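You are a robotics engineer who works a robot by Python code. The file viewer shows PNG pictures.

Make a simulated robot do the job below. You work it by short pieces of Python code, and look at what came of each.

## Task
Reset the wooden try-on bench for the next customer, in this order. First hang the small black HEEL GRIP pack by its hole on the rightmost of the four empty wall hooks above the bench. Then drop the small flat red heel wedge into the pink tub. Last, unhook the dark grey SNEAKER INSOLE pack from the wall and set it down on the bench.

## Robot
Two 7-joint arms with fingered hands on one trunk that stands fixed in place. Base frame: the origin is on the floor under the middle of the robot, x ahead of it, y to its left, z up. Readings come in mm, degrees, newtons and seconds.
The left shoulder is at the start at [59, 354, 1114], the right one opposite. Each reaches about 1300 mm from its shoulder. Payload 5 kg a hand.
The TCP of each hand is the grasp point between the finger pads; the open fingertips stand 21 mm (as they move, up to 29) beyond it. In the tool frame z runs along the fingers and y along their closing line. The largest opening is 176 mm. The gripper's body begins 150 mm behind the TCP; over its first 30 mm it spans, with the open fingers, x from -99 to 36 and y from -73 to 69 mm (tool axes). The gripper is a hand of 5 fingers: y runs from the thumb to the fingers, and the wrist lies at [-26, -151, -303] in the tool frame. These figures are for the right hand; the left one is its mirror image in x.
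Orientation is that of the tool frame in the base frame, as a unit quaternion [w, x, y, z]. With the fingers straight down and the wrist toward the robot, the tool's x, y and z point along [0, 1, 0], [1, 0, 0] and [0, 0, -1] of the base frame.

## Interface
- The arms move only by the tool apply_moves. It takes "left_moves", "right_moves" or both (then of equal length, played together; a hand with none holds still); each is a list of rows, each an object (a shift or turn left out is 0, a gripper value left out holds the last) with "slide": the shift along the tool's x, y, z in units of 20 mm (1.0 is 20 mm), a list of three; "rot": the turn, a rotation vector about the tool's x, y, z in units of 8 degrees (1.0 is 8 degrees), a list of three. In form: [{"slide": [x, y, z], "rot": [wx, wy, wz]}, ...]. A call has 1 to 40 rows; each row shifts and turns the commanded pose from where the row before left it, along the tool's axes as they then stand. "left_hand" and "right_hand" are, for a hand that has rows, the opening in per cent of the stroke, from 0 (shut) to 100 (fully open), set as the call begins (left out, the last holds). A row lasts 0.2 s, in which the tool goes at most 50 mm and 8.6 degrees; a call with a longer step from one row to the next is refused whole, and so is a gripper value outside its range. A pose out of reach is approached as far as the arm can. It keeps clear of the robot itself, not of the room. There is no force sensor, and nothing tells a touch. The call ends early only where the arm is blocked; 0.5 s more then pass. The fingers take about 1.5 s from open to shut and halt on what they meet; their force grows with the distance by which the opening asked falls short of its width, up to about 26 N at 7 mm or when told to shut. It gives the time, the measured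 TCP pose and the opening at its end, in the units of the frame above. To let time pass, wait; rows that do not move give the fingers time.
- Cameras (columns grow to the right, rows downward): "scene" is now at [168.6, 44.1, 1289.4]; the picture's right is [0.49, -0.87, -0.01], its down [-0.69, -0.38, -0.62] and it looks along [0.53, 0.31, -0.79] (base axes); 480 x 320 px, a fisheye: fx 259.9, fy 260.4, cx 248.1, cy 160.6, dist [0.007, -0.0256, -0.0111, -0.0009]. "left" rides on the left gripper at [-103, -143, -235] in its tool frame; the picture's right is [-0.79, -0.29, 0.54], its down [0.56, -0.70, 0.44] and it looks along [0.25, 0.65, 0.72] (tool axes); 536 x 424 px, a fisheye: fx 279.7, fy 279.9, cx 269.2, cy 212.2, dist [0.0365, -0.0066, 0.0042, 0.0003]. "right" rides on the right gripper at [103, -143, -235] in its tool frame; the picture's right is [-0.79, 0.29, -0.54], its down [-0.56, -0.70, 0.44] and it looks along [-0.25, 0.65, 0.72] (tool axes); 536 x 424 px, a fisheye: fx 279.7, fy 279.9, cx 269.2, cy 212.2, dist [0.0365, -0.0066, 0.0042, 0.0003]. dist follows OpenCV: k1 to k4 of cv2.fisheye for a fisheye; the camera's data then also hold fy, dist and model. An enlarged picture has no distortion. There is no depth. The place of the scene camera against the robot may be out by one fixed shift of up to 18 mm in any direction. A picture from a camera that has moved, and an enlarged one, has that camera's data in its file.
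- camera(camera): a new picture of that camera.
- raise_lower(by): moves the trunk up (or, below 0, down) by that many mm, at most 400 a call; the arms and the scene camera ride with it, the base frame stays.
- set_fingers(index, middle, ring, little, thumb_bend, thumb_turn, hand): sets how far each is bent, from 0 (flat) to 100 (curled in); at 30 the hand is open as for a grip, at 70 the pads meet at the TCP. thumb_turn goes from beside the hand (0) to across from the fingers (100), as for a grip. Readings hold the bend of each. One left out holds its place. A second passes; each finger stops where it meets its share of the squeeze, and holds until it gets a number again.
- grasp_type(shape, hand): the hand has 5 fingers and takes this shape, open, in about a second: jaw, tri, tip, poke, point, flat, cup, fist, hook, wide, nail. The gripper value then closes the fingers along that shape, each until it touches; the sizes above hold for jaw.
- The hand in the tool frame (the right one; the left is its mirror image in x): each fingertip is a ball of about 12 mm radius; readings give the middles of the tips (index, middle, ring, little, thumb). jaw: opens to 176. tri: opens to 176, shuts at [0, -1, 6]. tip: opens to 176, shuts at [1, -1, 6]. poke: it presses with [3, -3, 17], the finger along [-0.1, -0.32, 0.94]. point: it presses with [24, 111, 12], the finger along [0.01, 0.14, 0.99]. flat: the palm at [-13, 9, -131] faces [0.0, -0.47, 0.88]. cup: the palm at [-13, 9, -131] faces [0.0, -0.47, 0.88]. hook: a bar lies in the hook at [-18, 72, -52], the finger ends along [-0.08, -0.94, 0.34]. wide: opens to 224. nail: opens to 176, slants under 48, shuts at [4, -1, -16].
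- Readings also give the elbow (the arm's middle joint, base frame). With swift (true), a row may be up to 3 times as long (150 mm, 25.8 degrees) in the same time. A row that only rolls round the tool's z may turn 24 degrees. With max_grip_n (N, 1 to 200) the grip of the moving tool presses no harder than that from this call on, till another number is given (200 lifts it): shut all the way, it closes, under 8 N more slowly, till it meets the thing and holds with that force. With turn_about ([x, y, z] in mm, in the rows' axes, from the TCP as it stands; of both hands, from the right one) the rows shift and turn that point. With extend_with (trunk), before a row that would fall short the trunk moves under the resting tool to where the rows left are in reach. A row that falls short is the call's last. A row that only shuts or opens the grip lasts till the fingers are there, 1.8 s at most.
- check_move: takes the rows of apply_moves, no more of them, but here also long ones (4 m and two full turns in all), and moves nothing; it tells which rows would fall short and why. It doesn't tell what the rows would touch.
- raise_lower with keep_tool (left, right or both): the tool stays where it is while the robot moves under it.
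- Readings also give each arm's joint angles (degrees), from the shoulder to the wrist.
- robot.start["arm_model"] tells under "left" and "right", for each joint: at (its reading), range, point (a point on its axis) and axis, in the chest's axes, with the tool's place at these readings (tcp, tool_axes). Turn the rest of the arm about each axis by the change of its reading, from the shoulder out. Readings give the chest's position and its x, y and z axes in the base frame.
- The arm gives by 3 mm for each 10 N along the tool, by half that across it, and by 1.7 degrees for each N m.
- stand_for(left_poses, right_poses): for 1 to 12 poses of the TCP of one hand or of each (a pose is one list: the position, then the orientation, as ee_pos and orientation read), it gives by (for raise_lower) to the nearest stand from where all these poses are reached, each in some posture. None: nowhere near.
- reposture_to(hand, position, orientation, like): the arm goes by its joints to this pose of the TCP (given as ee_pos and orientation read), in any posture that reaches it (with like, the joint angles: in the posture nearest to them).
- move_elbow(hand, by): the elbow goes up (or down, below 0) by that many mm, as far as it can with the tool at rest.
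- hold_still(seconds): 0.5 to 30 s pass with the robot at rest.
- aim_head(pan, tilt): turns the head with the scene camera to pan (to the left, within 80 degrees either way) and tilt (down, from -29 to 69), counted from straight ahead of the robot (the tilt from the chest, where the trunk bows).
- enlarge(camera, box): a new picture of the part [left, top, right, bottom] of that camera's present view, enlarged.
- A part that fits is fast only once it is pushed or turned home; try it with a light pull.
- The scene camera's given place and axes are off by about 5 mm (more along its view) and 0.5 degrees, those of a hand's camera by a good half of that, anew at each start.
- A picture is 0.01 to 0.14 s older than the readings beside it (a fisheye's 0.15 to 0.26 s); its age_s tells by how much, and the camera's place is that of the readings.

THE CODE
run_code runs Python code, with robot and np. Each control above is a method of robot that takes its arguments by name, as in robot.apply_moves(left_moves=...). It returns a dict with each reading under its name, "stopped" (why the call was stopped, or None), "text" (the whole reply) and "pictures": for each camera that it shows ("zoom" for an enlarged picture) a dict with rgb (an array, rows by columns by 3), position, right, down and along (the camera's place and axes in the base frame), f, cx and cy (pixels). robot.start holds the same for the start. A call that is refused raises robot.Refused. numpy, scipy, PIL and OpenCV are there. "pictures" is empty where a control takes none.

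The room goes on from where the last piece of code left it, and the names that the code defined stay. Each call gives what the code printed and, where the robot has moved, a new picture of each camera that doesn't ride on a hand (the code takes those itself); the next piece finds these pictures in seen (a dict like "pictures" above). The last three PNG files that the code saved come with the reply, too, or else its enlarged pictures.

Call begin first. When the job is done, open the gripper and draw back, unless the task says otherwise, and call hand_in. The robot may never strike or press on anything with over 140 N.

Request:
begin()

```text
The code runs in /workdir/runs/start0.
clock: 0.0
left_ee_pos: [556.8, 693.3, 1069.7]
left_orientation: [-0.001, 0.706, 0.708, 0.0]
left_opening: 175.5
left_shape: jaw
left_bend: [30.0, 30.0, 30.0, 30.0, 30.0, 97.0]
left_fingertips: [[-11.0, 100.3, 5.3], [18.9, 98.6, 6.5], [47.3, 101.1, -0.5], [74.6, 97.5, -30.9], [-0.3, -101.0, 3.6]]
left_joint angles: [23.0, 76.4, 34.0, 118.5, 83.3, -104.3, 21.1]
left_elbow: [109.3, 846.3, 1026.5]
right_ee_pos: [814.7, -26.6, 978.4]
right_orientation: [0.0, 0.707, 0.707, 0.0]
right_opening: 175.7
right_shape: jaw
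right_bend: [30.0, 30.0, 30.0, 30.0, 30.0, 97.0]
right_fingertips: [[10.0, 100.3, 5.9], [-19.0, 100.1, 7.2], [-48.7, 100.7, -0.6], [-74.9, 98.3, -31.5], [0.6, -101.2, 4.7]]
right_joint angles: [80.6, 5.9, -45.0, 98.4, 30.6, -116.8, 52.8]
right_elbow: [538.0, -381.9, 981.9]
trunk travel left (down, up): [-275.0, 526.0]
chest position: [54.6, 0.2, 1116.2]
chest axes: [[0.9856, -0.0002, -0.169], [0.0002, 1.0, -0.0002], [0.169, 0.0001, 0.9856]]
head pan, tilt: [29.4, 51.2]
at 0 s; pictures: scene
```

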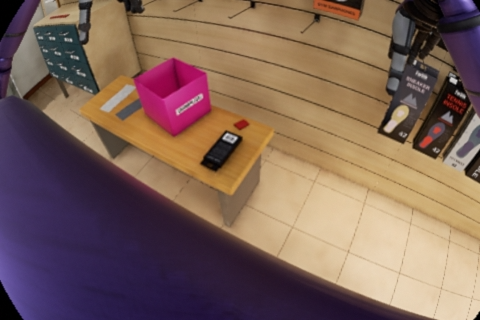

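```python
import json
from PIL import Image
s=robot.start
print(s.keys())
print(s['arm_model'])
print({k:(v if k!='rgb' else v.shape) for k,v in s['pictures']['scene'].items()})
def save(p,name,scale=1):
    im=Image.fromarray(p['rgb'].astype('uint8'))
    if scale!=1: im=im.resize((int(im.width*scale),int(im.height*scale)),Image.LANCZOS)
    im.save(name)
L=robot.camera(camera='left');R=robot.camera(camera='right')
print(L['text'])
save(L['pictures']['left'],'l.png',2);save(R['pictures']['right'],'r.png',2);save(s['pictures']['scene'],'s.png',3)
```

```text
dict_keys(['stopped', 'text', 'clock', 'left_ee_pos', 'left_orientation', 'left_opening', 'left_shape', 'left_bend', 'left_fingertips', 'left_joint angles', 'left_elbow', 'right_ee_pos', 'right_orientation', 'right_opening', 'right_shape', 'right_bend', 'right_fingertips', 'right_joint angles', 'right_elbow', 'trunk travel left (down, up)', 'chest position', 'chest axes', 'head pan, tilt', 'pictures', 'arm_model'])
{'left': {'at': [22.95, 76.37, 33.97, 118.47, 83.27, -104.33, 21.12], 'range': [[-66.0, 170.0], [-23.0, 147.0], [-147.0, 147.0], [2.0, 144.0], [-164.0, 164.0], [-115.0, 115.0], [-172.0, 172.0]], 'point': [[4.1, 268.2, -1.5], [4.1, 353.9, -1.4], [18.3, 499.5, -33.7], [71.3, 843.9, -78.5], [147.2, 826.4, 52.0], [281.8, 717.4, 313.2], [322.3, 717.5, 276.0]], 'axis': [[0.0, -1.0, -0.0002], [0.9152, 0.0, 0.4031], [-0.095, -0.9719, 0.2155], [0.8362, -0.1953, -0.5124], [-0.4295, 0.3477, -0.8334], [-0.2406, -0.9336, -0.2655], [-0.7371, -0.0022, 0.6758]], 'slides': [False, False, False, False, False, False, False], 'tcp': [485.1, 691.8, 43.0], 'tool_axes': [[-0.0032, 1.0, -0.0001], [0.9833, 0.0031, 0.1819], [0.1819, 0.0004, -0.9833]]}, 'right': {'at': [80.55, 5.94, -45.03, 98.41, 30.61, -116.76, 52.81], 'range': [[-66.0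, 170.0], [-23.0, 147.0], [-147.0, 147.0], [2.0, 144.0], [-164.0, 164.0], [-115.0, 115.0], [-172.0, 172.0]], 'point': [[4.1, -268.6, -1.6], [4.1, -354.3, -1.6], [151.4, -369.8, -23.9], [501.5, -380.1, -50.8], [543.1, -275.2, 51.1], [553.3, -52.4, 271.1], [593.9, -52.4, 234.0]], 'axis': [[0.0, -1.0, -0.0002], [-0.15, 0.0002, -0.9887], [0.9834, -0.1035, -0.1492], [0.0338, -0.703, 0.7103], [0.0326, 0.7112, 0.7023], [0.5377, -0.6048, 0.5875], [0.7376, -0.0001, -0.6752]], 'slides': [False, False, False, False, False, False, False], 'tcp': [756.8, -26.2, 1.1], 'tool_axes': [[0.0004, 1.0, 0.0002], [0.9832, -0.0004, 0.1827], [0.1827, 0.0002, -0.9832]]}}
{'position': array([ 168.6,   44.1, 1289.4]), 'right': array([ 0.4904, -0.8715, -0.0069]), 'down': array([-0.688 , -0.3823, -0.6168]), 'along': array([ 0.5349,  0.3072, -0.7871]), 'f': 259.9, 'cx': 248.1, 'cy': 160.6, 'fy': 260.4, 'dist': array([ 0.007 , -0.0256, -0.0111, -0.0009]), 'model': 'fisheye', 'age_s': 0.219, 'rgb': (320, 480, 3)}
taken
at 0 s; pictures: l.png, r.png, s.png
```

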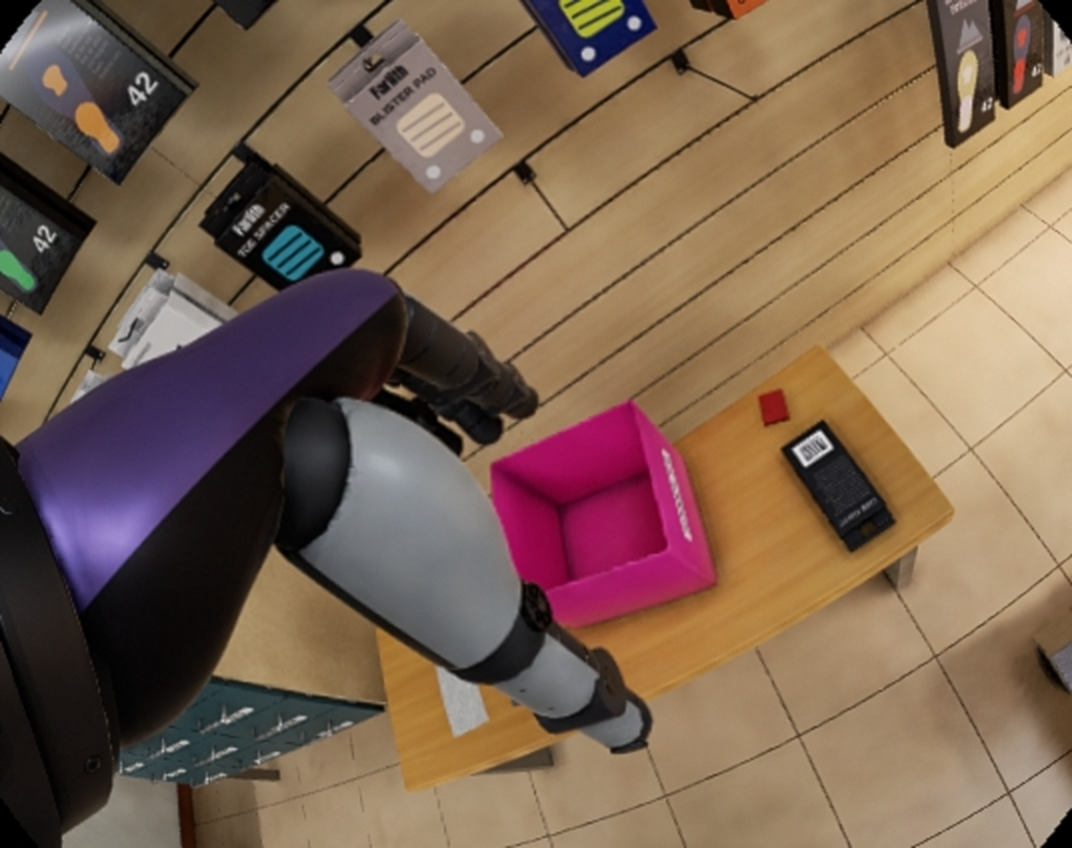

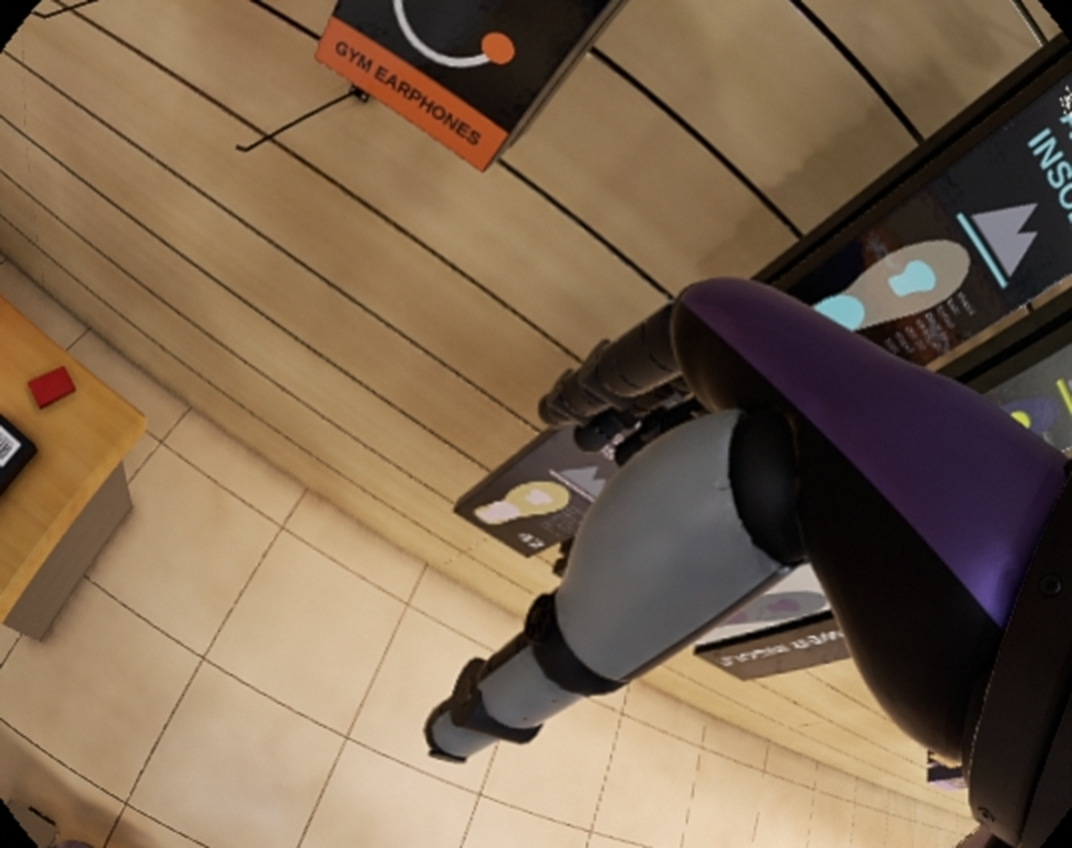

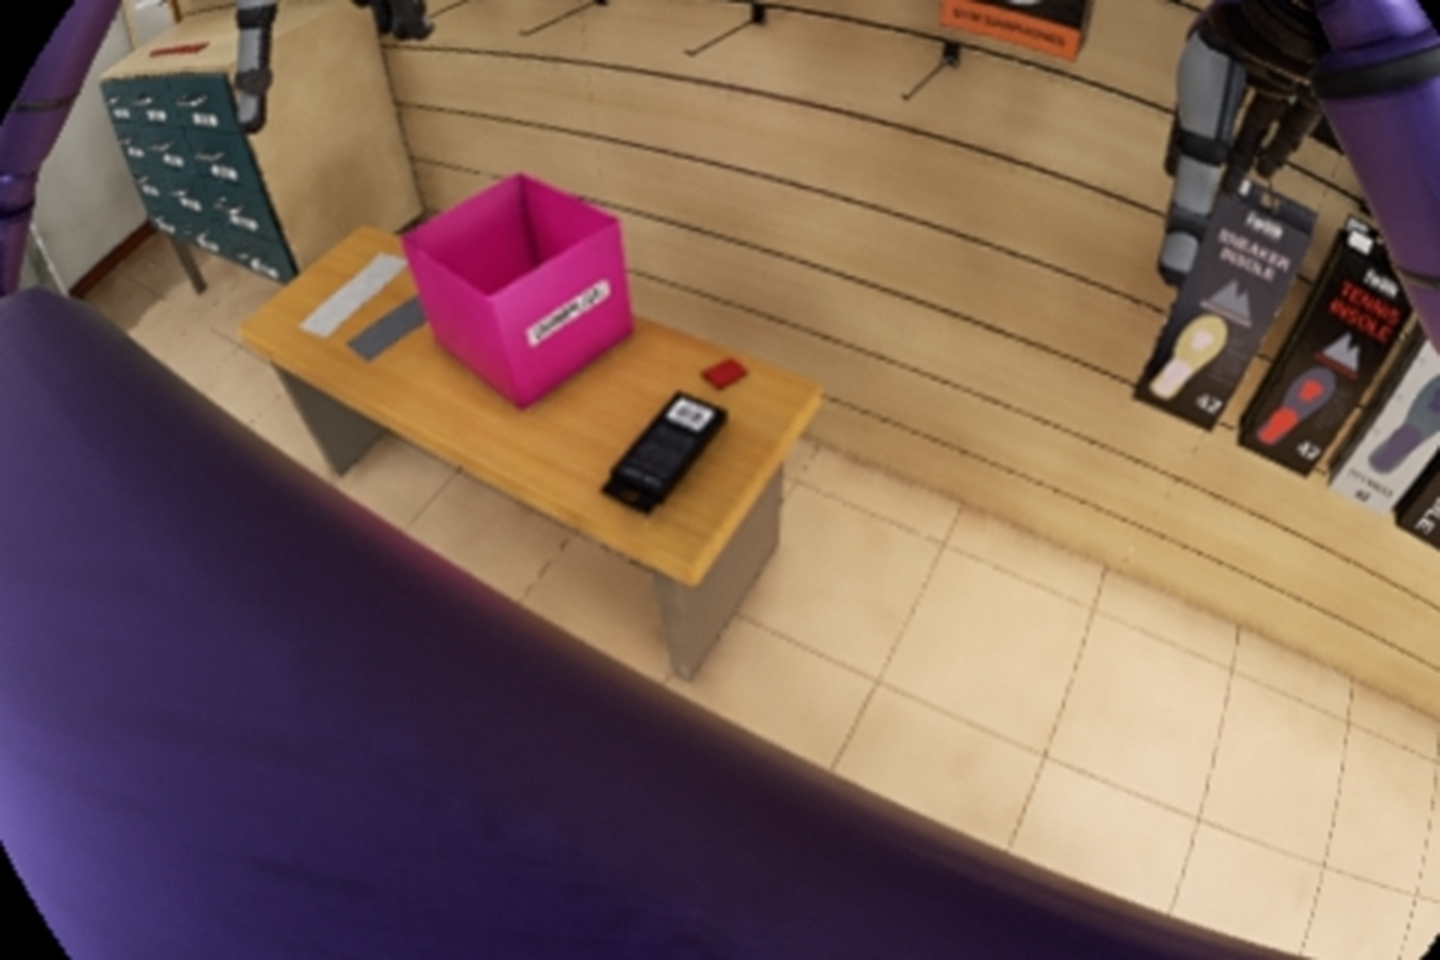

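```python
import cv2
from scipy.spatial.transform import Rotation as Rot
np.set_printoptions(precision=1,suppress=True)
def ray(p,u,v):
    f=p['f'];fy=p.get('fy',f)
    x=(u-p['cx'])/f;y=(v-p['cy'])/fy
    if p.get('model')=='fisheye':
        k=p['dist'];rd=np.hypot(x,y);th=rd
        for i in range(30):
            g=th*(1+k[0]*th**2+k[1]*th**4+k[2]*th**6+k[3]*th**8)-rd
            dg=1+3*k[0]*th**2+5*k[1]*th**4+7*k[2]*th**6+9*k[3]*th**8
            th-=g/dg
        d=np.array([np.sin(th)*x/max(rd,1e-9),np.sin(th)*y/max(rd,1e-9),np.cos(th)])
    else:
        d=np.array([x,y,1.]);d/=np.linalg.norm(d)
    w=d[0]*np.array(p['right'])+d[1]*np.array(p['down'])+d[2]*np.array(p['along'])
    return np.array(p['position'],float),w/np.linalg.norm(w)
def proj(p,X):
    d=np.array(X,float)-np.array(p['position'])
    x,y,z=d@np.array(p['right']),d@np.array(p['down']),d@np.array(p['along'])
    f=p['f'];fy=p.get('fy',f)
    if p.get('model')=='fisheye':
        k=p['dist'];r=np.hypot(x,y);th=np.arctan2(r,z)
        rd=th*(1+k[0]*th**2+k[1]*th**4+k[2]*th**6+k[3]*th**8)
        return np.array([p['cx']+f*rd*x/r,p['cy']+fy*rd*y/r])
    return np.array([p['cx']+f*x/z,p['cy']+fy*y/z])
def tri(*obs):
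    A=np.zeros((3,3));b=np.zeros(3);rs=[]
    for p,u,v in obs:
        o,d=ray(p,u,v);M=np.eye(3)-np.outer(d,d);A+=M;b+=M@o;rs.append((o,d))
    X=np.linalg.solve(A,b)
    return X,[round(float(np.linalg.norm(np.cross(X-o,d))),1) for o,d in rs]
def onplane(p,u,v,ax,val):
    o,d=ray(p,u,v);return o+d*(val-o[ax])/d[ax]
S0=s['pictures']['scene'];L0=L['pictures']['left'];R0=R['pictures']['right']
print('wedge',tri((S0,725/3,374/3),(L0,774/2,407/2),(R0,51/2,387/2)))
print('bench far right',tri((S0,822/3,388/3),(L0,818/2,346/2),(R0,145/2,418/2)))
print('bench near right',tri((S0,692/3,572/3),(L0,953/2,510/2)))
print('bench near left',tri((S0,241/3,331/3),(L0,408/2,790/2)))
print('hook tip',tri((S0,905/3,97/3),(L0,756/2,98/2),(R0,238/2,148/2)))
print('hook base',tri((S0,951/3,55/3),(L0,681/2,62/2),(R0,360/2,93/2)))
print('insole bl',tri((S0,1135/3,396/3),(L0,952/2,147/2),(R0,456/2,511/2)))
print('insole br',tri((S0,1212/3,429/3),(L0,993/2,119/2),(R0,529/2,556/2)))
print('tub',tri((S0,521/3,174/3),(L0,491/2,466/2)),tri((S0,620/3,219/3),(L0,632/2,402/2)),tri((S0,494/3,297/3),(L0,672/2,548/2)),tri((S0,523/3,408/3),(L0,716/2,583/2)))
a=robot.aim_head(pan=20,tilt=20);print(a['text'])
S1=robot.camera(camera='scene')['pictures']['scene'];save(S1,'s.png',3)
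```

```text
wedge (array([896. , 486.1, 466.5]), [6.4, 4.6, 6.2])
bench far right (array([953.8, 352.1, 451.6]), [4.5, 5.5, 6.9])
bench near right (array([584.6, 356. , 453.3]), [4.9, 4.9])
bench near left (array([ 588.5, 1437.5,  449.2]), [5.9, 5.9])
hook tip (array([1004.6,  299.5,  915.4]), [5.6, 1.2, 6.6])
hook base (array([1197.7,  297.9,  912. ]), [8.4, 6.9, 14.1])
insole bl (array([1036.5,  -80.4,  586.8]), [1.8, 4.9, 6.6])
insole br (array([1034. , -200.6,  589.6]), [2.7, 4.0, 5.1])
tub (array([962. , 910.5, 682.5]), [3.0, 3.0]) (array([905.7, 665.7, 688.5]), [1.2, 1.2]) (array([685.5, 709.7, 688.1]), [1.3, 1.3]) (array([686.8, 714.9, 476.9]), [4.3, 4.3])
clock: 1.4
left_ee_pos: [555.2, 693.9, 1068.5]
left_orientation: [-0.001, 0.706, 0.708, 0.0]
left_opening: 175.6
left_shape: jaw
left_bend: [30.0, 30.0, 30.0, 30.0, 30.0, 97.0]
left_fingertips: [[-11.0, 100.3, 5.3], [18.9, 98.6, 6.5], [47.3, 101.1, -0.5], [74.6, 97.5, -30.9], [-0.3, -101.0, 3.6]]
left_joint angles: [22.9, 76.2, 34.1, 118.4, 83.1, -104.5, 21.0]
left_elbow: [110.5, 844.9, 1023.0]
right_ee_pos: [815.1, -27.1, 978.2]
right_orientation: [0.0, 0.707, 0.707, -0.001]
right_opening: 175.7
right_shape: jaw
right_bend: [30.0, 30.0, 30.0, 30.0, 30.0, 97.0]
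right_fingertips: [[10.0, 100.3, 5.9], [-19.0, 100.1, 7.2], [-48.7, 100.7, -0.6], [-74.9, 98.3, -31.5], [0.6, -101.2, 4.7]]
right_joint angles: [80.6, 6.0, -45.0, 98.4, 30.6, -116.7, 52.8]
right_elbow: [538.0, -381.9, 981.9]
trunk travel left (down, up): [-275.0, 526.0]
chest position: [54.7, 0.2, 1116.2]
chest axes: [[0.9856, -0.0002, -0.1691], [0.0002, 1.0, -0.0001], [0.1691, 0.0001, 0.9856]]
head pan, tilt: [20.0, 20.0]
at 1 s; pictures: scene, s.png
```

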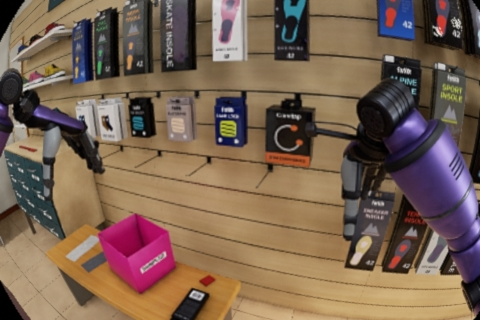

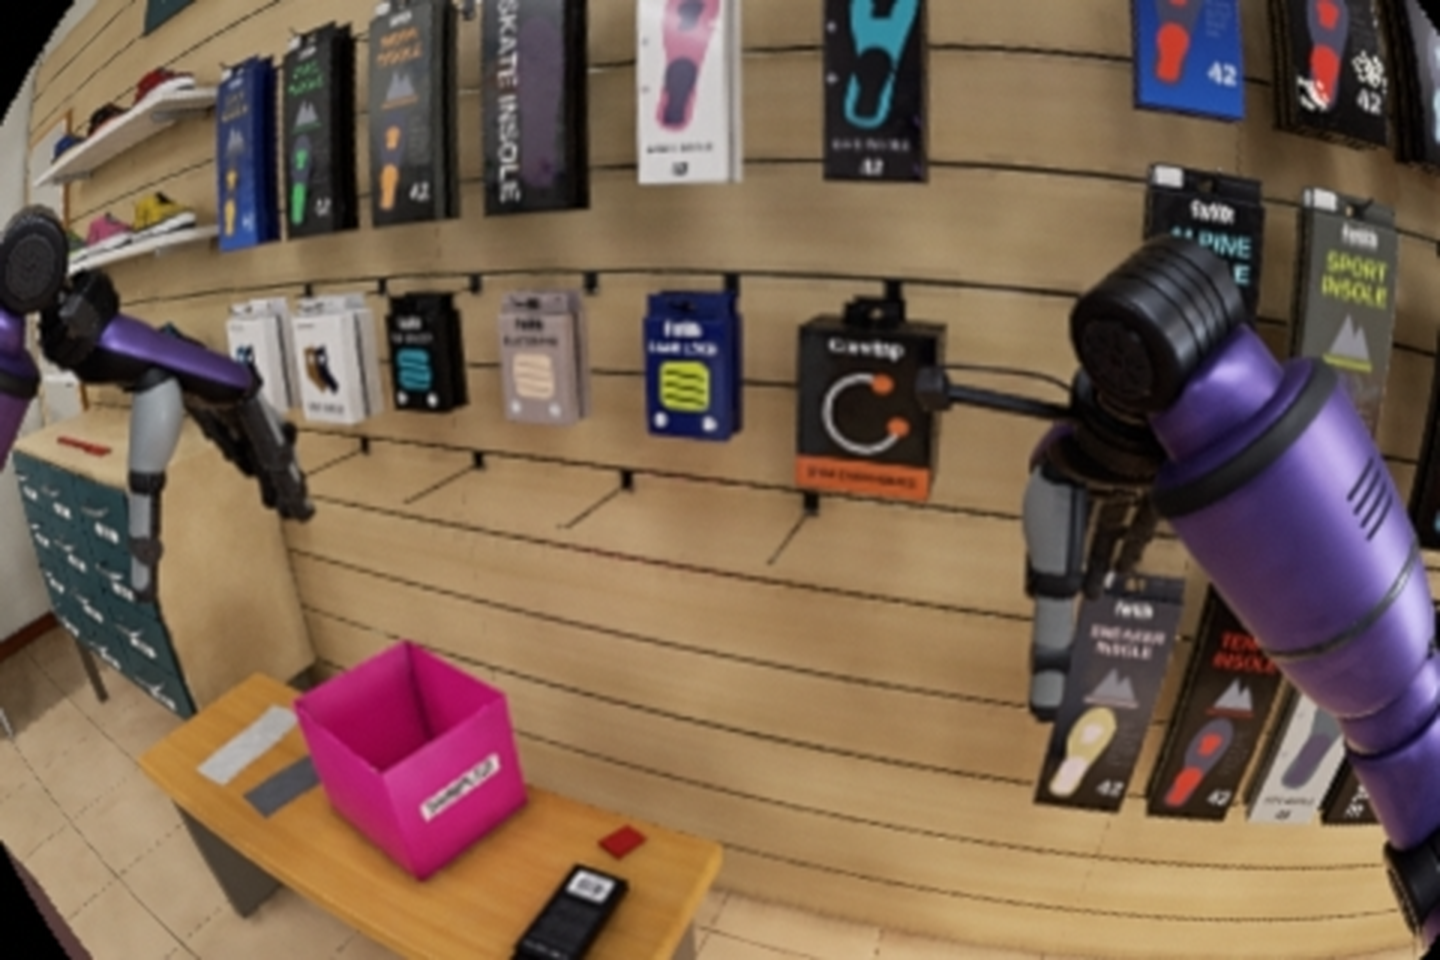

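```python
def zoom(cam,box,name=None):
    z=robot.enlarge(camera=cam,box=[int(b) for b in box])['pictures']['zoom']
    if name: save(z,name)
    return z
Z1=zoom('left',[370,185,470,285],'a.png')
print({k:(v if k!='rgb' else v.shape) for k,v in Z1.items()})
Z2=zoom('right',[100,20,200,100],'b.png')
Z3=zoom('scene',[330,180,420,280],'c.png')
```

```text
{'position': array([ 414.5,  589.2, 1304.4]), 'right': array([-0.3, -0.8, -0.5]), 'down': array([-0.7,  0.6, -0.4]), 'along': array([ 0.6,  0.3, -0.7]), 'f': 1074.7, 'cx': -404.0, 'cy': 159.8, 'age_s': 0.196, 'rgb': (536, 536, 3)}
at 1 s; pictures: a.png, b.png, c.png
```

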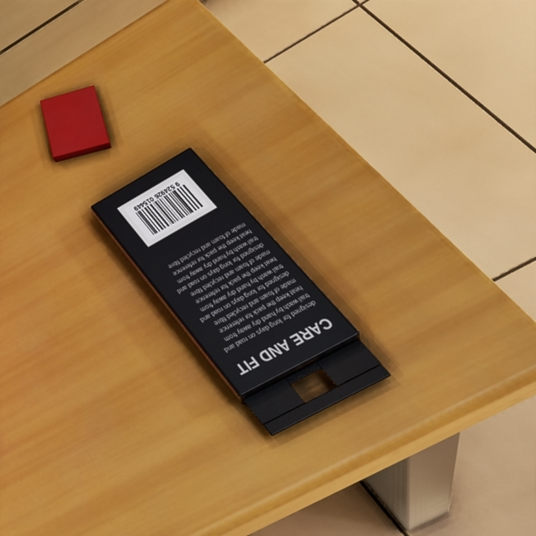

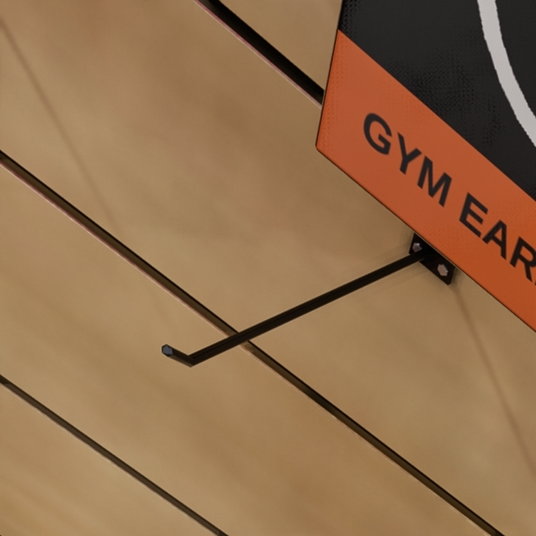

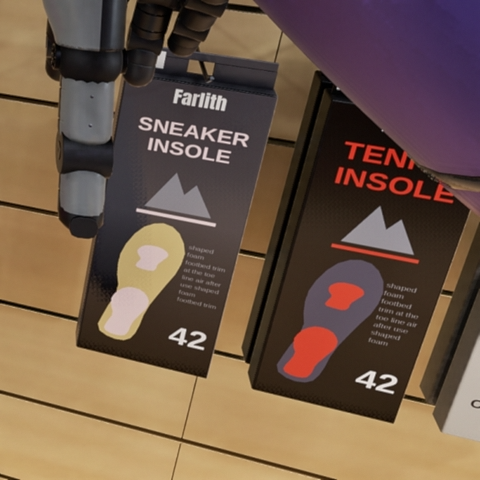

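```python
import time
def zoom_at(cam,X,half,name=None,p=None):
    if p is None: p=robot.camera(camera=cam)['pictures'][cam]
    u,v=proj(p,X);H,W=p['rgb'].shape[:2]
    l=int(np.clip(u-half,0,W-2*half));t=int(np.clip(v-half,0,H-2*half))
    z=zoom(cam,[l,t,l+2*half,t+2*half],name)
    return z
robot.aim_head(pan=30,tilt=40)
Z4=zoom_at('scene',[770,470,465],40,'a.png')
Z5=zoom_at('scene',[1080,300,915],35,'b.png')
Z6=zoom_at('left',[1080,300,915],40,'c.png')
```

```text
at 3 s; pictures: scene, a.png, b.png, c.png
```

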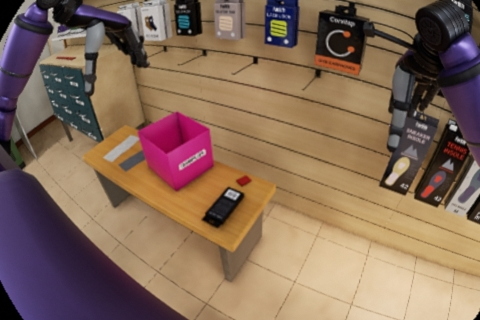

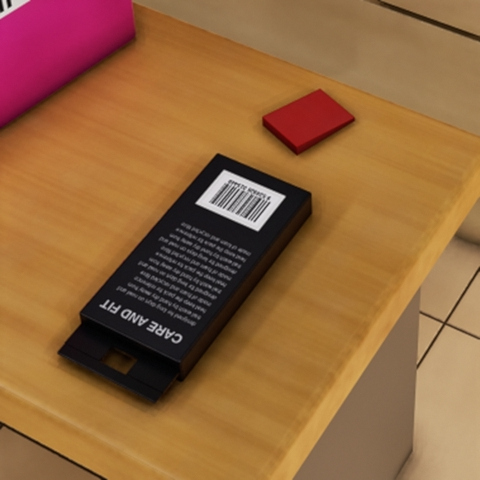

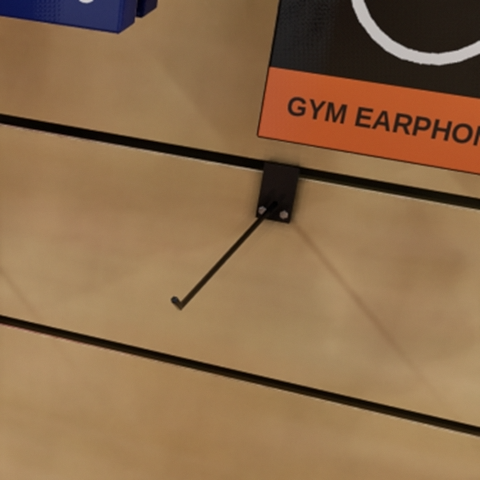

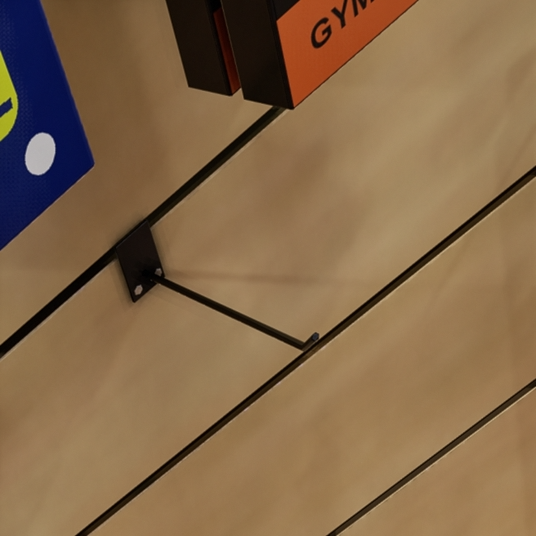

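```python
print('pack far left',tri((Z1,91,207),(Z4,218,153)))
print('pack far right',tri((Z1,191,148),(Z4,312,193)))
print('pack near left',tri((Z1,241,394),(Z4,80,313)))
print('pack near right',tri((Z1,359,333),(Z4,182,362)))
print('tab left',tri((Z1,272,435),(Z4,57,352)))
print('tab right',tri((Z1,391,375),(Z4,157,401)))
print('hole',tri((Z1,313,386),(Z4,120,362)))
print('wedge',tri((Z1,40,101),(Z4,320,89)),tri((Z1,94,86),(Z4,355,119)),tri((Z1,110,144),(Z4,297,147)),tri((Z1,54,158),(Z4,263,117)))
print('tip',tri((Z2,167,350),(Z5,175,300),(Z6,316,336)),tri((Z2,167,350),(Z6,316,336)))
print('bend',tri((Z2,191,361),(Z5,181,306),(Z6,306,347)),tri((Z2,191,361),(Z6,306,347)))
print('base',tri((Z2,428,254),(Z5,274,205),(Z6,147,273)),tri((Z2,428,254),(Z6,147,273)))
```

```text
pack far left (array([813.7, 519.8, 488.6]), [3.8, 3.8])
pack far right (array([813.8, 437.5, 488.3]), [3.4, 3.4])
pack near left (array([642.9, 519.2, 487.7]), [4.6, 4.6])
pack near right (array([644.5, 437.8, 484.8]), [3.3, 3.3])
tab left (array([614.8, 519. , 476.9]), [4.4, 4.4])
tab right (array([615.9, 438.9, 475.7]), [3.2, 3.2])
hole (array([631.1, 479.2, 473.3]), [4.1, 4.1])
wedge (array([928.6, 497.6, 470.7]), [4.2, 4.2]) (array([914.4, 457.1, 468.8]), [4.2, 4.2]) (array([858.4, 477.7, 475.9]), [3.3, 3.3]) (array([873.3, 517.6, 476.2]), [3.7, 3.7])
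tip (array([1002.2,  299.3,  917.9]), [6.2, 5.2, 2.5]) (array([1005.3,  296.5,  914.9]), [3.4, 3.4])
bend (array([1015.9,  299.1,  908.1]), [6.3, 5.6, 2.0]) (array([1019.4,  296.2,  904.5]), [3.1, 3.1])
base (array([1195.7,  299.1,  908. ]), [8.4, 5.7, 4.5]) (array([1201. ,  296.3,  904.1]), [5.7, 5.7])
at 3 s; pictures: none, as the robot has not moved
```

```python
ST=dict(robot.hold_still(seconds=0.5))
def upd(r):
    for k,v in r.items():
        if k not in('pictures','text'): ST[k]=v
    if r.get('stopped'): print('STOPPED:',r['stopped'])
    return r
def q2R(q): return Rot.from_quat([q[1],q[2],q[3],q[0]]).as_matrix()
def R2q(R):
    q=Rot.from_matrix(R).as_quat();return [float(q[3]),float(q[0]),float(q[1]),float(q[2])]
def pose(h): return np.array(ST[h+'_ee_pos'],float),q2R(ST[h+'_orientation'])
def frame(z,y):
    z=np.array(z,float);z/=np.linalg.norm(z);y=np.array(y,float);y-=z*(y@z);y/=np.linalg.norm(y)
    return np.column_stack([np.cross(y,z),y,z])
def rotv(ax,deg): return Rot.from_rotvec(np.array(ax,float)/np.linalg.norm(ax)*np.radians(deg)).as_matrix()
def mkrows(p0,R0,p1,R1,step=25,rstep=5,n=None):
    rv=Rot.from_matrix(R0.T@R1).as_rotvec();d=np.array(p1,float)-p0
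    if n is None: n=max(1,int(np.ceil(np.linalg.norm(d)/step)),int(np.ceil(np.degrees(np.linalg.norm(rv))/rstep)))
    rows=[];Rc=R0.copy();dR=Rot.from_rotvec(rv/n).as_matrix()
    for i in range(n):
        rows.append({'slide':[float(a) for a in Rc.T@(d/n)/20],'rot':[float(a) for a in np.degrees(rv/n)/8]});Rc=Rc@dR
    return rows
def P(p,R): return [float(a) for a in p]+R2q(R)
X,Y,Z=np.eye(3)
tests={'R pick y+':('right',P([765,478,475],frame(-Z,Y))),
'R pick y-':('right',P([765,478,475],frame(-Z,-Y))),
'L pick y-':('left',P([765,478,475],frame(-Z,-Y))),
'L pick y+':('left',P([765,478,475],frame(-Z,Y))),
'L hang y+':('left',P([1080,298,830],frame(X,Y))),
'R hang y+':('right',P([1080,298,830],frame(X,Y))),
'R hang y-':('right',P([1080,298,830],frame(X,-Y))),
'R insole y-':('right',P([1045,-140,780],frame(X,-Y))),
'R insole y+':('right',P([1045,-140,780],frame(X,Y))),
'L insole y+':('left',P([1045,-140,780],frame(X,Y))),
'L insole y-':('left',P([1045,-140,780],frame(X,-Y))),
'L wedge':('left',P([895,487,470],frame(-Z,-Y))),
}
for k,(h,p) in tests.items():
    try:
        r=robot.stand_for(**{h+'_poses':[p]});print(k,r['text'])
    except Exception as e: print(k,e)
```

```text
R pick y+ by: None
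R pick y- by: None
L pick y- by: -200.0
L pick y+ by: 0.0
L hang y+ by: -100.0
R hang y+ by: -200.0
R hang y- by: None
R insole y- by: -200.0
R insole y+ by: 0.0
L insole y+ by: None
L insole y- by: 0.0
L wedge by: -200.0
at 3 s; pictures: scene
```

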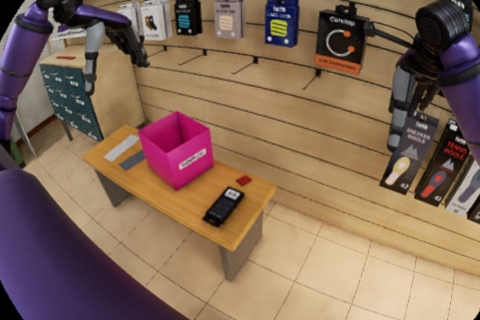

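```python
from scipy.optimize import least_squares
AM=robot.start['arm_model']
def chest(): return np.array(ST['chest position'],float),np.array(ST['chest axes'],float).T
def fk(h,q,ch=None,full=False):
    m=AM[h];R=np.eye(3);t=np.zeros(3);pts=[]
    for i in range(7):
        a=np.array(m['axis'][i]);a=a/np.linalg.norm(a);p=np.array(m['point'][i])
        pts.append(R@p+t)
        Ri=Rot.from_rotvec(a*np.radians(q[i]-m['at'][i])).as_matrix()
        t=R@(p-Ri@p)+t;R=R@Ri
    cp,cR=ch or chest()
    pos=cR@(R@np.array(m['tcp'])+t)+cp;Rt=cR@R@np.array(m['tool_axes']).T
    if full: return pos,Rt,np.array([cR@p+cp for p in pts])
    return pos,Rt
for h in('left','right'):
    p,Rr,pts=fk(h,ST[h+'_joint angles'],full=True);print(p,pose(h)[0],np.round(Rr,2).tolist());print(pts)
def move(h,p=None,R=None,step=25,rstep=5,hand=None,n=None,quiet=False,**kw):
    p0,R0=pose(h)
    if p is None:p=p0
    if R is None:R=R0
    rows=mkrows(p0,R0,p,R,step,rstep,n)
    for i in range(0,len(rows),40):
        a={h+'_moves':rows[i:i+40]}
        if hand is not None:a[h+'_hand']=hand
        r=upd(robot.apply_moves(**a,**kw))
        if r.get('stopped'):break
    p1,R1=pose(h)
    if not quiet: print(h,'at',p1,'err',p1-p,'ang %.1f'%np.degrees(np.linalg.norm(Rot.from_matrix(R1.T@R).as_rotvec())),'open',ST[h+'_opening'],'q',np.array(ST[h+'_joint angles']),'elbow',ST[h+'_elbow'])
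    return r
def check(h,wps,step=25,rstep=5):
    p0,R0=pose(h);rows=[]
    for p,R in wps:
        rows+=mkrows(p0,R0,p,R,step,rstep);p0,R0=np.array(p,float),R
    if len(rows)>40: return check(h,wps,step*1.5,rstep*1.5)
    r=robot.check_move(**{h+'_moves':rows});print(len(rows),r['text']);return r
r=check('right',[([650,-150,980],pose('right')[1])])
```

```text
[ 540.   693.4 1075.8] [ 555.3  693.9 1068.4] [[-0.0, 1.0, 0.01], [1.0, 0.0, 0.0], [0.0, 0.01, -1.0]]
[[  58.5  268.4 1114. ]
 [  58.6  354.1 1114.1]
 [  67.2  499.6 1079.4]
 [ 112.1  843.8 1025.3]
 [ 208.8  826.8 1141.2]
 [ 385.5  718.8 1376.6]
 [ 419.1  719.  1333. ]]
[801.5 -26.8 990.1] [815.2 -27.1 978.2] [[0.0, 1.0, 0.02], [1.0, -0.0, 0.0], [0.0, 0.02, -1.0]]
[[  58.4 -268.4 1114. ]
 [  58.4 -354.1 1114. ]
 [ 199.8 -369.8 1067.2]
 [ 540.4 -380.5  981.8]
 [ 598.7 -275.7 1075.3]
 [ 646.1  -53.  1290.4]
 [ 679.9  -53.  1247. ]]
9 every row is in reach
right fingertips at the last pose, as now bent (base frame): [[749.0, -139.0, 974.0], [748.0, -169.0, 973.0], [749.0, -198.0, 980.0], [746.0, -225.0, 1012.0], [548.0, -149.0, 976.0]]
at 3 s; pictures: scene
```

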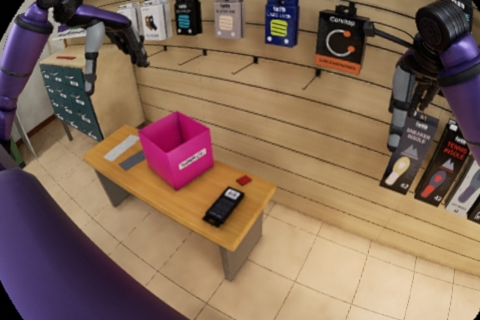

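```python
move('right',[650,-150,980])
CH={0:chest()}
r=upd(robot.raise_lower(by=-100,keep_tool='both'));print(r['text']);CH[-100]=chest()
r=upd(robot.raise_lower(by=-100,keep_tool='both'));print(r['text']);CH[-200]=chest()
```

```text
right at [ 650.5 -146.9  980.2] err [0.5 3.1 0.2] ang 0.1 open 175.8 q [  93.4   31.6  -59.2  127.4   62.3 -114.    79.7] elbow [499.7, -588.6, 1088.3]
clock: 8.3
left_ee_pos: [555.7, 692.3, 1069.1]
left_orientation: [-0.001, 0.706, 0.708, 0.0]
left_opening: 175.6
left_shape: jaw
left_bend: [30.0, 30.0, 30.0, 30.0, 30.0, 97.0]
left_fingertips: [[-11.0, 100.3, 5.3], [18.9, 98.6, 6.5], [47.3, 101.1, -0.5], [74.6, 97.5, -30.9], [-0.3, -101.0, 3.6]]
left_joint angles: [28.6, 88.9, 36.8, 112.3, 94.0, -102.6, 22.3]
left_elbow: [109.6, 854.6, 1035.0]
right_ee_pos: [649.2, -146.2, 982.3]
right_orientation: [0.0, 0.707, 0.707, 0.0]
right_opening: 175.8
right_shape: jaw
right_bend: [30.0, 30.0, 30.0, 30.0, 30.0, 97.0]
right_fingertips: [[10.0, 100.3, 5.9], [-19.0, 100.1, 7.2], [-48.7, 100.7, -0.6], [-74.9, 98.3, -31.5], [0.6, -101.2, 4.7]]
right_joint angles: [110.4, 30.5, -57.7, 123.8, 73.6, -116.3, 81.6]
right_elbow: [524.3, -579.4, 1076.6]
trunk travel left (down, up): [-175.0, 626.0]
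chest position: [77.8, 0.5, 1016.0]
chest axes: [[0.9646, -0.0001, -0.2637], [0.0001, 1.0, 0.0001], [0.2637, -0.0001, 0.9646]]
head pan, tilt: [30.0, 40.0]
clock: 10.6
left_ee_pos: [555.5, 692.5, 1068.6]
left_orientation: [0.0, 0.706, 0.708, 0.0]
left_opening: 175.6
left_shape: jaw
left_bend: [30.0, 30.0, 30.0, 30.0, 30.0, 97.0]
left_fingertips: [[-11.0, 100.3, 5.3], [18.9, 98.6, 6.5], [47.3, 101.1, -0.5], [74.6, 97.5, -30.9], [-0.3, -101.0, 3.6]]
left_joint angles: [35.2, 99.8, 40.8, 103.8, 102.7, -103.3, 20.7]
left_elbow: [110.9, 838.6, 1022.4]
right_ee_pos: [650.0, -147.0, 982.1]
right_orientation: [0.0, 0.707, 0.707, 0.0]
right_opening: 175.8
right_shape: jaw
right_bend: [30.0, 30.0, 30.0, 30.0, 30.0, 97.0]
right_fingertips: [[10.0, 100.3, 5.9], [-19.0, 100.1, 7.2], [-48.7, 100.7, -0.6], [-74.9, 98.3, -31.5], [0.6, -101.2, 4.7]]
right_joint angles: [130.9, 30.2, -59.0, 117.8, 84.8, -116.1, 81.9]
right_elbow: [529.8, -576.4, 1078.1]
trunk travel left (down, up): [-75.0, 726.0]
chest position: [107.0, -0.5, 917.4]
chest axes: [[0.9235, -0.0001, -0.3835], [0.0001, 1.0, -0.0001], [0.3835, 0.0, 0.9235]]
head pan, tilt: [30.0, 40.0]
at 11 s; pictures: scene
```

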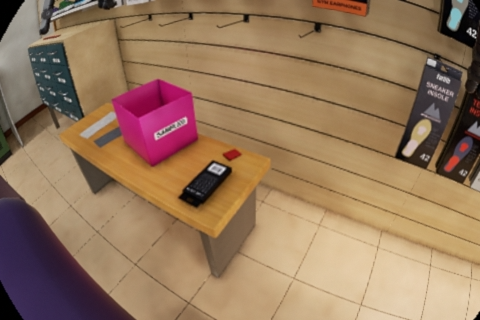

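```python
TILT=rotv(Y,0.75)
def chc(c=None):
    cp,cR=c or chest();return TILT@cp,TILT@cR
for h in('left','right'):
    p,Rr,pts=fk(h,ST[h+'_joint angles'],chc(),full=True);print(p,pose(h)[0])
def chest_at(by):
    bs=[0,-100,-200];xs=[CH[b][0][0] for b in bs];zs=[CH[b][0][2] for b in bs];an=[np.degrees(np.arcsin(CH[b][1][0,2])) for b in bs]
    f=lambda v:np.polyval(np.polyfit(bs,v,2),by)
    return chc((np.array([f(xs),0,f(zs)]),rotv(Y,f(an))))
rng=np.random.default_rng(0)
def fkfast(h,q,ch):
    m=AMN[h];R=np.eye(3);t=np.zeros(3);pts=[]
    for i in range(7):
        K=m['K'][i];p=m['p'][i];th=np.radians(q[i]-m['at'][i])
        pts.append(R@p+t)
        Ri=np.eye(3)+np.sin(th)*K+(1-np.cos(th))*m['K2'][i]
        t=R@(p-Ri@p)+t;R=R@Ri
    cp,cR=ch
    return cR@(R@m['tcp']+t)+cp,cR@R@m['T'],np.array(pts)@cR.T+cp
AMN={}
for h in AM:
    ax=[np.array(a)/np.linalg.norm(a) for a in AM[h]['axis']]
    K=[np.array([[0,-a[2],a[1]],[a[2],0,-a[0]],[-a[1],a[0],0]]) for a in ax]
    AMN[h]=dict(K=K,K2=[k@k for k in K],p=np.array(AM[h]['point']),at=np.array(AM[h]['at']),tcp=np.array(AM[h]['tcp']),T=np.array(AM[h]['tool_axes']).T,lo=np.array(AM[h]['range'])[:,0],hi=np.array(AM[h]['range'])[:,1])
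def ik1(h,p,R,q0,ch,wm=0.3,wq=0.0):
    m=AMN[h];lo,hi=m['lo'],m['hi'];mid=(lo+hi)/2;half=(hi-lo)/2
    def f(q):
        pp,RR,_=fkfast(h,q,ch)
        return np.concatenate([pp-p,300*(RR-R).ravel(),wm*10*((q-mid)/half)**5,wq*(q-q0)])
    s=least_squares(f,np.clip(q0,lo+.1,hi-.1),bounds=(lo,hi),max_nfev=60)
    pp,RR,pts=fkfast(h,s.x,ch)
    return s.x,np.linalg.norm(pp-p)+300*np.linalg.norm(RR-R),min((s.x-lo).min(),(hi-s.x).min()),pts
def ik(h,p,R,ch=None,n=8,show=True,label=''):
    ch=ch or chc();m=AMN[h];out=[]
    for i in range(n):
        q0=np.array(ST[h+'_joint angles']) if i==0 else rng.uniform(m['lo'],m['hi'])*0.8
        q,e,mg,pts=ik1(h,np.array(p,float),R,q0,ch)
        if e<4 and not any(np.abs(q-o[0]).max()<20 for o in out): out.append((q,mg,pts))
    out.sort(key=lambda o:-o[1])
    if show:
        print(label,h,'none' if not out else '')
        for q,mg,pts in out[:3]: print('   q',np.round(q).astype(int),'margin %.0f'%mg,'elbow',np.round(pts[3]).astype(int),'wrist',np.round(pts[5]).astype(int))
    return out
t=time.time()
c=chest_at(-270)
for a in(0,15,30):
    ik('right',[765,478,475],frame(rotv(Y,-a)@-Z,Y),c,label='R pick tilt %d'%a)
c=chest_at(-200)
ik('left',[765,478,475],frame(-Z,-Y),c,label='L pick y-')
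ik('left',[765,478,475],frame(-Z,Y),c,label='L pick y+')
ik('left',[1060,298,830],frame(X,Y),c,label='L hang y+')
ik('left',[1060,298,830],frame(X,-Y),c,label='L hang y-')
ik('right',[1060,298,830],frame(X,Y),c,label='R hang y+')
print(time.time()-t)
```

```text
[ 551.7  691.7 1072.9] [ 555.5  692.5 1068.6]
[ 646.6 -146.7  985.3] [ 650.  -147.   982.1]
R pick tilt 0 right none
R pick tilt 15 right none
R pick tilt 30 right 
   q [107 -22 -89  66  50 -52  -2] margin 1 elbow [ 585 -132  756] wrist [636 327 750]
L pick y- left 
   q [ 81  62 -62  89 111 -76 -71] margin 39 elbow [355 780 791] wrist [791 629 778]
   q [ 78  61 -58  89 -71  77 109] margin 38 elbow [353 777 779] wrist [791 629 778]
   q [-41 127  32  89 -24  51  83] margin 20 elbow [ 418  741 1027] wrist [791 629 778]
L pick y+ left 
   q [ 122   44 -119  107   73 -100  153] margin 15 elbow [500 679 960] wrist [739 327 778]
   q [-50 139  51 107  78 -93 155] margin 8 elbow [ 510  657 1007] wrist [739 327 778]
   q [  51  -17   11  107  -64 -111   50] margin 4 elbow [381 215 508] wrist [739 327 778]
L hang y+ left 
   q [ 59   1 -26 100 123  76 -42] margin 24 elbow [444 349 530] wrist [757 147 804]
   q [ 58   0 -25 100 -58 -75 137] margin 23 elbow [441 339 527] wrist [757 147 804]
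   q [ 136   16 -136  100 -150  100   40] margin 11 elbow [ 578  468 1085] wrist [757 147 804]
L hang y- left 
   q [ 88  56 -65 105  31 -11 -44] margin 39 elbow [409 748 801] wrist [757 449 856]
   q [  58   27  -12  105 -120   43   75] margin 39 elbow [415 572 571] wrist [757 449 856]
   q [-40 130  46 105 -59 -26  73] margin 17 elbow [ 435  721 1045] wrist [757 449 856]
R hang y+ right 
   q [104  -3 -86  74  -7 -39  -3] margin 20 elbow [ 614 -292  844] wrist [757 147 856]
3.939012289047241
at 11 s; pictures: none, as the robot has not moved
```

```python
RLp=frame(-Z,-Y)
check('left',[([700,520,850],RLp),([768,478,700],RLp),([768,478,490],RLp)],step=40,rstep=8)
c=chest_at(-200)
for a in(30,60,90):
  for C in([720,200,750],[680,300,750],[650,100,850]):
    RL=rotv(X,-a)@RLp; RR=RL@np.diag([1,-1,-1])
    print('---',a,C,RL[:,2])
    ik('left',C,RL,c,n=5);ik('right',np.array(C)-70*X,RR,c,n=5)
```

```text
23 every row is in reach
left fingertips at the last pose, as now bent (base frame): [[756.0, 379.0, 484.0], [786.0, 379.0, 483.0], [815.0, 378.0, 490.0], [842.0, 381.0, 522.0], [767.0, 580.0, 486.0]]
--- 30 [720, 200, 750] [ 0.  -0.5 -0.9]
 left 
   q [ 70  44 -27 106 115 -76 -43] margin 38 elbow [417 691 689] wrist [746 482 937]
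   q [-33 125  47 106   1  46  87] margin 22 elbow [ 391  746 1069] wrist [746 482 937]
   q [-55 119  76 106 158 -48 -74] margin 6 elbow [389 774 965] wrist [746 482 937]
 right 
   q [ 39   6 -40 101 -61  43 -85] margin 29 elbow [ 292 -380  443] wrist [624 -82 563]
   q [ 38   4 -38 101 116 -46  96] margin 27 elbow [ 280 -364  438] wrist [624 -82 563]
--- 30 [680, 300, 750] [ 0.  -0.5 -0.9]
 left 
   q [ 63  55 -21 108 124 -78 -49] margin 36 elbow [341 757 713] wrist [706 582 937]
   q [106  72 -80 108 -31  60 110] margin 36 elbow [310 818 899] wrist [706 582 937]
 right 
   q [  50    7  -60   98  -40   26 -104] margin 30 elbow [ 368 -382  478] wrist [584  18 563]
   q [ 41   0 -48  98 117 -36  91] margin 23 elbow [ 300 -328  446] wrist [584  18 563]
--- 30 [650, 100, 850] [ 0.  -0.5 -0.9]
 left 
   q [ 82  42 -33 117 112 -69 -24] margin 27 elbow [469 672 743] wrist [ 676  382 1037]
   q [128  58 -94 117 -32  41 129] margin 27 elbow [409 756 992] wrist [ 676  382 1037]
   q [-50 122  84 117 149 -41 -53] margin 15 elbow [408 756 998] wrist [ 676  382 1037]
 right 
   q [ 49  29 -52 122 -39  23 -89] margin 22 elbow [ 347 -570  521] wrist [ 554 -182  663]
   q [ 40  21 -41 122 -60  33 -72] margin 22 elbow [ 293 -510  469] wrist [ 554 -182  663]
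   q [ 36  16 -35 122 112 -39 113] margin 22 elbow [ 262 -467  446] wrist [ 554 -182  663]
--- 60 [720, 200, 750] [ 0.  -0.9 -0.5]
 left 
   q [ 57  49 -28 101 -33  61 106] margin 43 elbow [339 720 650] wrist [746 537 771]
   q [ 49  25  -1 101 120 -81 -54] margin 34 elbow [356 565 524] wrist [746 537 771]
   q [ -38  129   30  101 -136  -67 -136] margin 18 elbow [ 427  728 1046] wrist [746 537 771]
 right 
   q [ 109   30 -109  115 -113  -11   11] margin 29 elbow [ 571 -572  876] wrist [ 624 -137  729]
   q [ 55  19 -47 115 -97  46 -35] margin 29 elbow [ 405 -488  522] wrist [ 624 -137  729]
   q [ 48  10 -37 115  78 -58 143] margin 29 elbow [ 361 -423  478] wrist [ 624 -137  729]
--- 60 [680, 300, 750] [ 0.  -0.9 -0.5]
 left 
   q [ 76  72 -62 102  -2  63  81] margin 42 elbow [283 818 815] wrist [706 637 771]
   q [ 46  54 -15 102 -29  70 106] margin 42 elbow [274 754 653] wrist [706 637 771]
   q [ 44  31   7 102 128 -86 -55] margin 29 elbow [311 617 532] wrist [706 637 771]
 right 
   q [ 99  20 -99 113 -16  -5 -90] margin 31 elbow [ 588 -495  796] wrist [584 -37 729]
   q [  71   17  -69  113 -108   27  -16] margin 31 elbow [ 494 -472  598] wrist [584 -37 729]
   q [ 44  -1 -41 113  65 -60 145] margin 22 elbow [ 333 -318  460] wrist [584 -37 729]
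--- 60 [650, 100, 850] [ 0.  -0.9 -0.5]
 left 
   q [ 53  28  -9 117 116 -65 -40] margin 27 elbow [378 581 548] wrist [676 437 871]
   q [ 93  63 -71 117  -2  37  89] margin 27 elbow [370 782 837] wrist [676 437 871]
   q [ 134   61 -121  117 -147  -43 -122] margin 17 elbow [383 773 993] wrist [676 437 871]
 right 
   q [108  47 -98 133 -28   4 -71] margin 11 elbow [ 490 -692  882] wrist [ 554 -237  829]
   q [ 92  46 -79 133 -79  14 -24] margin 11 elbow [ 471 -691  789] wrist [ 554 -237  829]
   q [ 71  40 -56 133 -90  32 -20] margin 11 elbow [ 436 -651  661] wrist [ 554 -237  829]
--- 90 [720, 200, 750] [ 0. -1. -0.]
 left 
   q [ 41  27 -11  93 -25  71  96] margin 44 elbow [300 578 502] wrist [746 503 599]
   q [ 41   6  11  93 130 -85 -65] margin 29 elbow [316 411 455] wrist [746 503 599]
 right 
   q [  81   20  -57  118 -104   68   -7] margin 26 elbow [ 540 -500  680] wrist [ 624 -103  901]
   q [ 62   2 -34 118  63 -94 163] margin 9 elbow [ 461 -349  545] wrist [ 624 -103  901]
--- 90 [680, 300, 750] [ 0. -1. -0.]
 left 
   q [ 42  51 -26  94   2  74  79] margin 41 elbow [262 730 614] wrist [706 603 599]
   q [ 39  10  20  94 135 -91 -60] margin 24 elbow [295 449 453] wrist [706 603 599]
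 right 
   q [ 103   16  -83  115 -104   46   10] margin 29 elbow [ 606 -460  840] wrist [584  -3 901]
   q [ 146    6 -124  115  143    0  151] margin 21 elbow [ 552 -378 1168] wrist [584  -3 901]
   q [ 60  -8 -41 115  52 -94 166] margin 6 elbow [ 445 -260  542] wrist [584  -3 901]
--- 90 [650, 100, 850] [ 0. -1. -0.]
 left 
   q [ 66  54 -58 112  22  50  56] margin 32 elbow [357 738 694] wrist [676 403 699]
   q [ 43  32 -21 112 -21  50  95] margin 32 elbow [303 610 523] wrist [676 403 699]
   q [ 38   4   3 112 125 -69 -57] margin 27 elbow [291 389 443] wrist [676 403 699]
 right 
   q [ 151   37 -119  131  133  -17  155] margin 13 elbow [ 462 -628 1158] wrist [ 554 -203 1001]
   q [105  39 -69 131 -85  53   2] margin 13 elbow [ 527 -645  870] wrist [ 554 -203 1001]
   q [-41 139  74 131 -66  26  -9] margin 8 elbow [ 487 -653 1081] wrist [ 554 -203 1001]
at 11 s; pictures: scene
```

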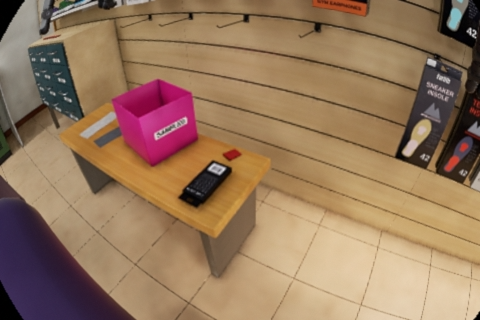

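```python
move('left',[700,520,880],RLp,step=30,rstep=6)
r=upd(robot.grasp_type(shape='tri',hand='left'));print(r['left_fingertips'],r['left_bend'])
move('left',[768,478,680],RLp)
def cam(c,name=None,scale=2):
    p=robot.camera(camera=c)['pictures'][c]
    if name: save(p,name,scale)
    return p
L1=cam('left','l.png')
Z7=zoom_at('left',[760,478,475],75,'a.png',L1)
Z8=zoom_at('scene',[760,478,475],45,'b.png')
```

```text
left at [696.3 520.5 881. ] err [-3.7  0.5  1. ] ang 0.3 open 175.6 q [ -9.8 117.3  44.1  90.3 147.8 -85.2 -69.9] elbow [268.1, 785.8, 1110.1]
[[-14.2, 100.3, 6.0], [15.0, 99.5, 7.5], [45.6, -13.0, -92.1], [65.0, -15.7, -100.0], [-0.3, -101.0, 3.6]] [30.0, 30.0, 94.0, 93.0, 31.0, 97.0]
left at [770.5 474.2 676.5] err [ 2.5 -3.8 -3.5] ang 0.7 open 174.3 q [-29.3 122.1  43.6  90.4 146.7 -67.4 -79.1] elbow [352.4, 761.9, 1069.2]
at 18 s; pictures: scene, l.png, a.png, b.png
```

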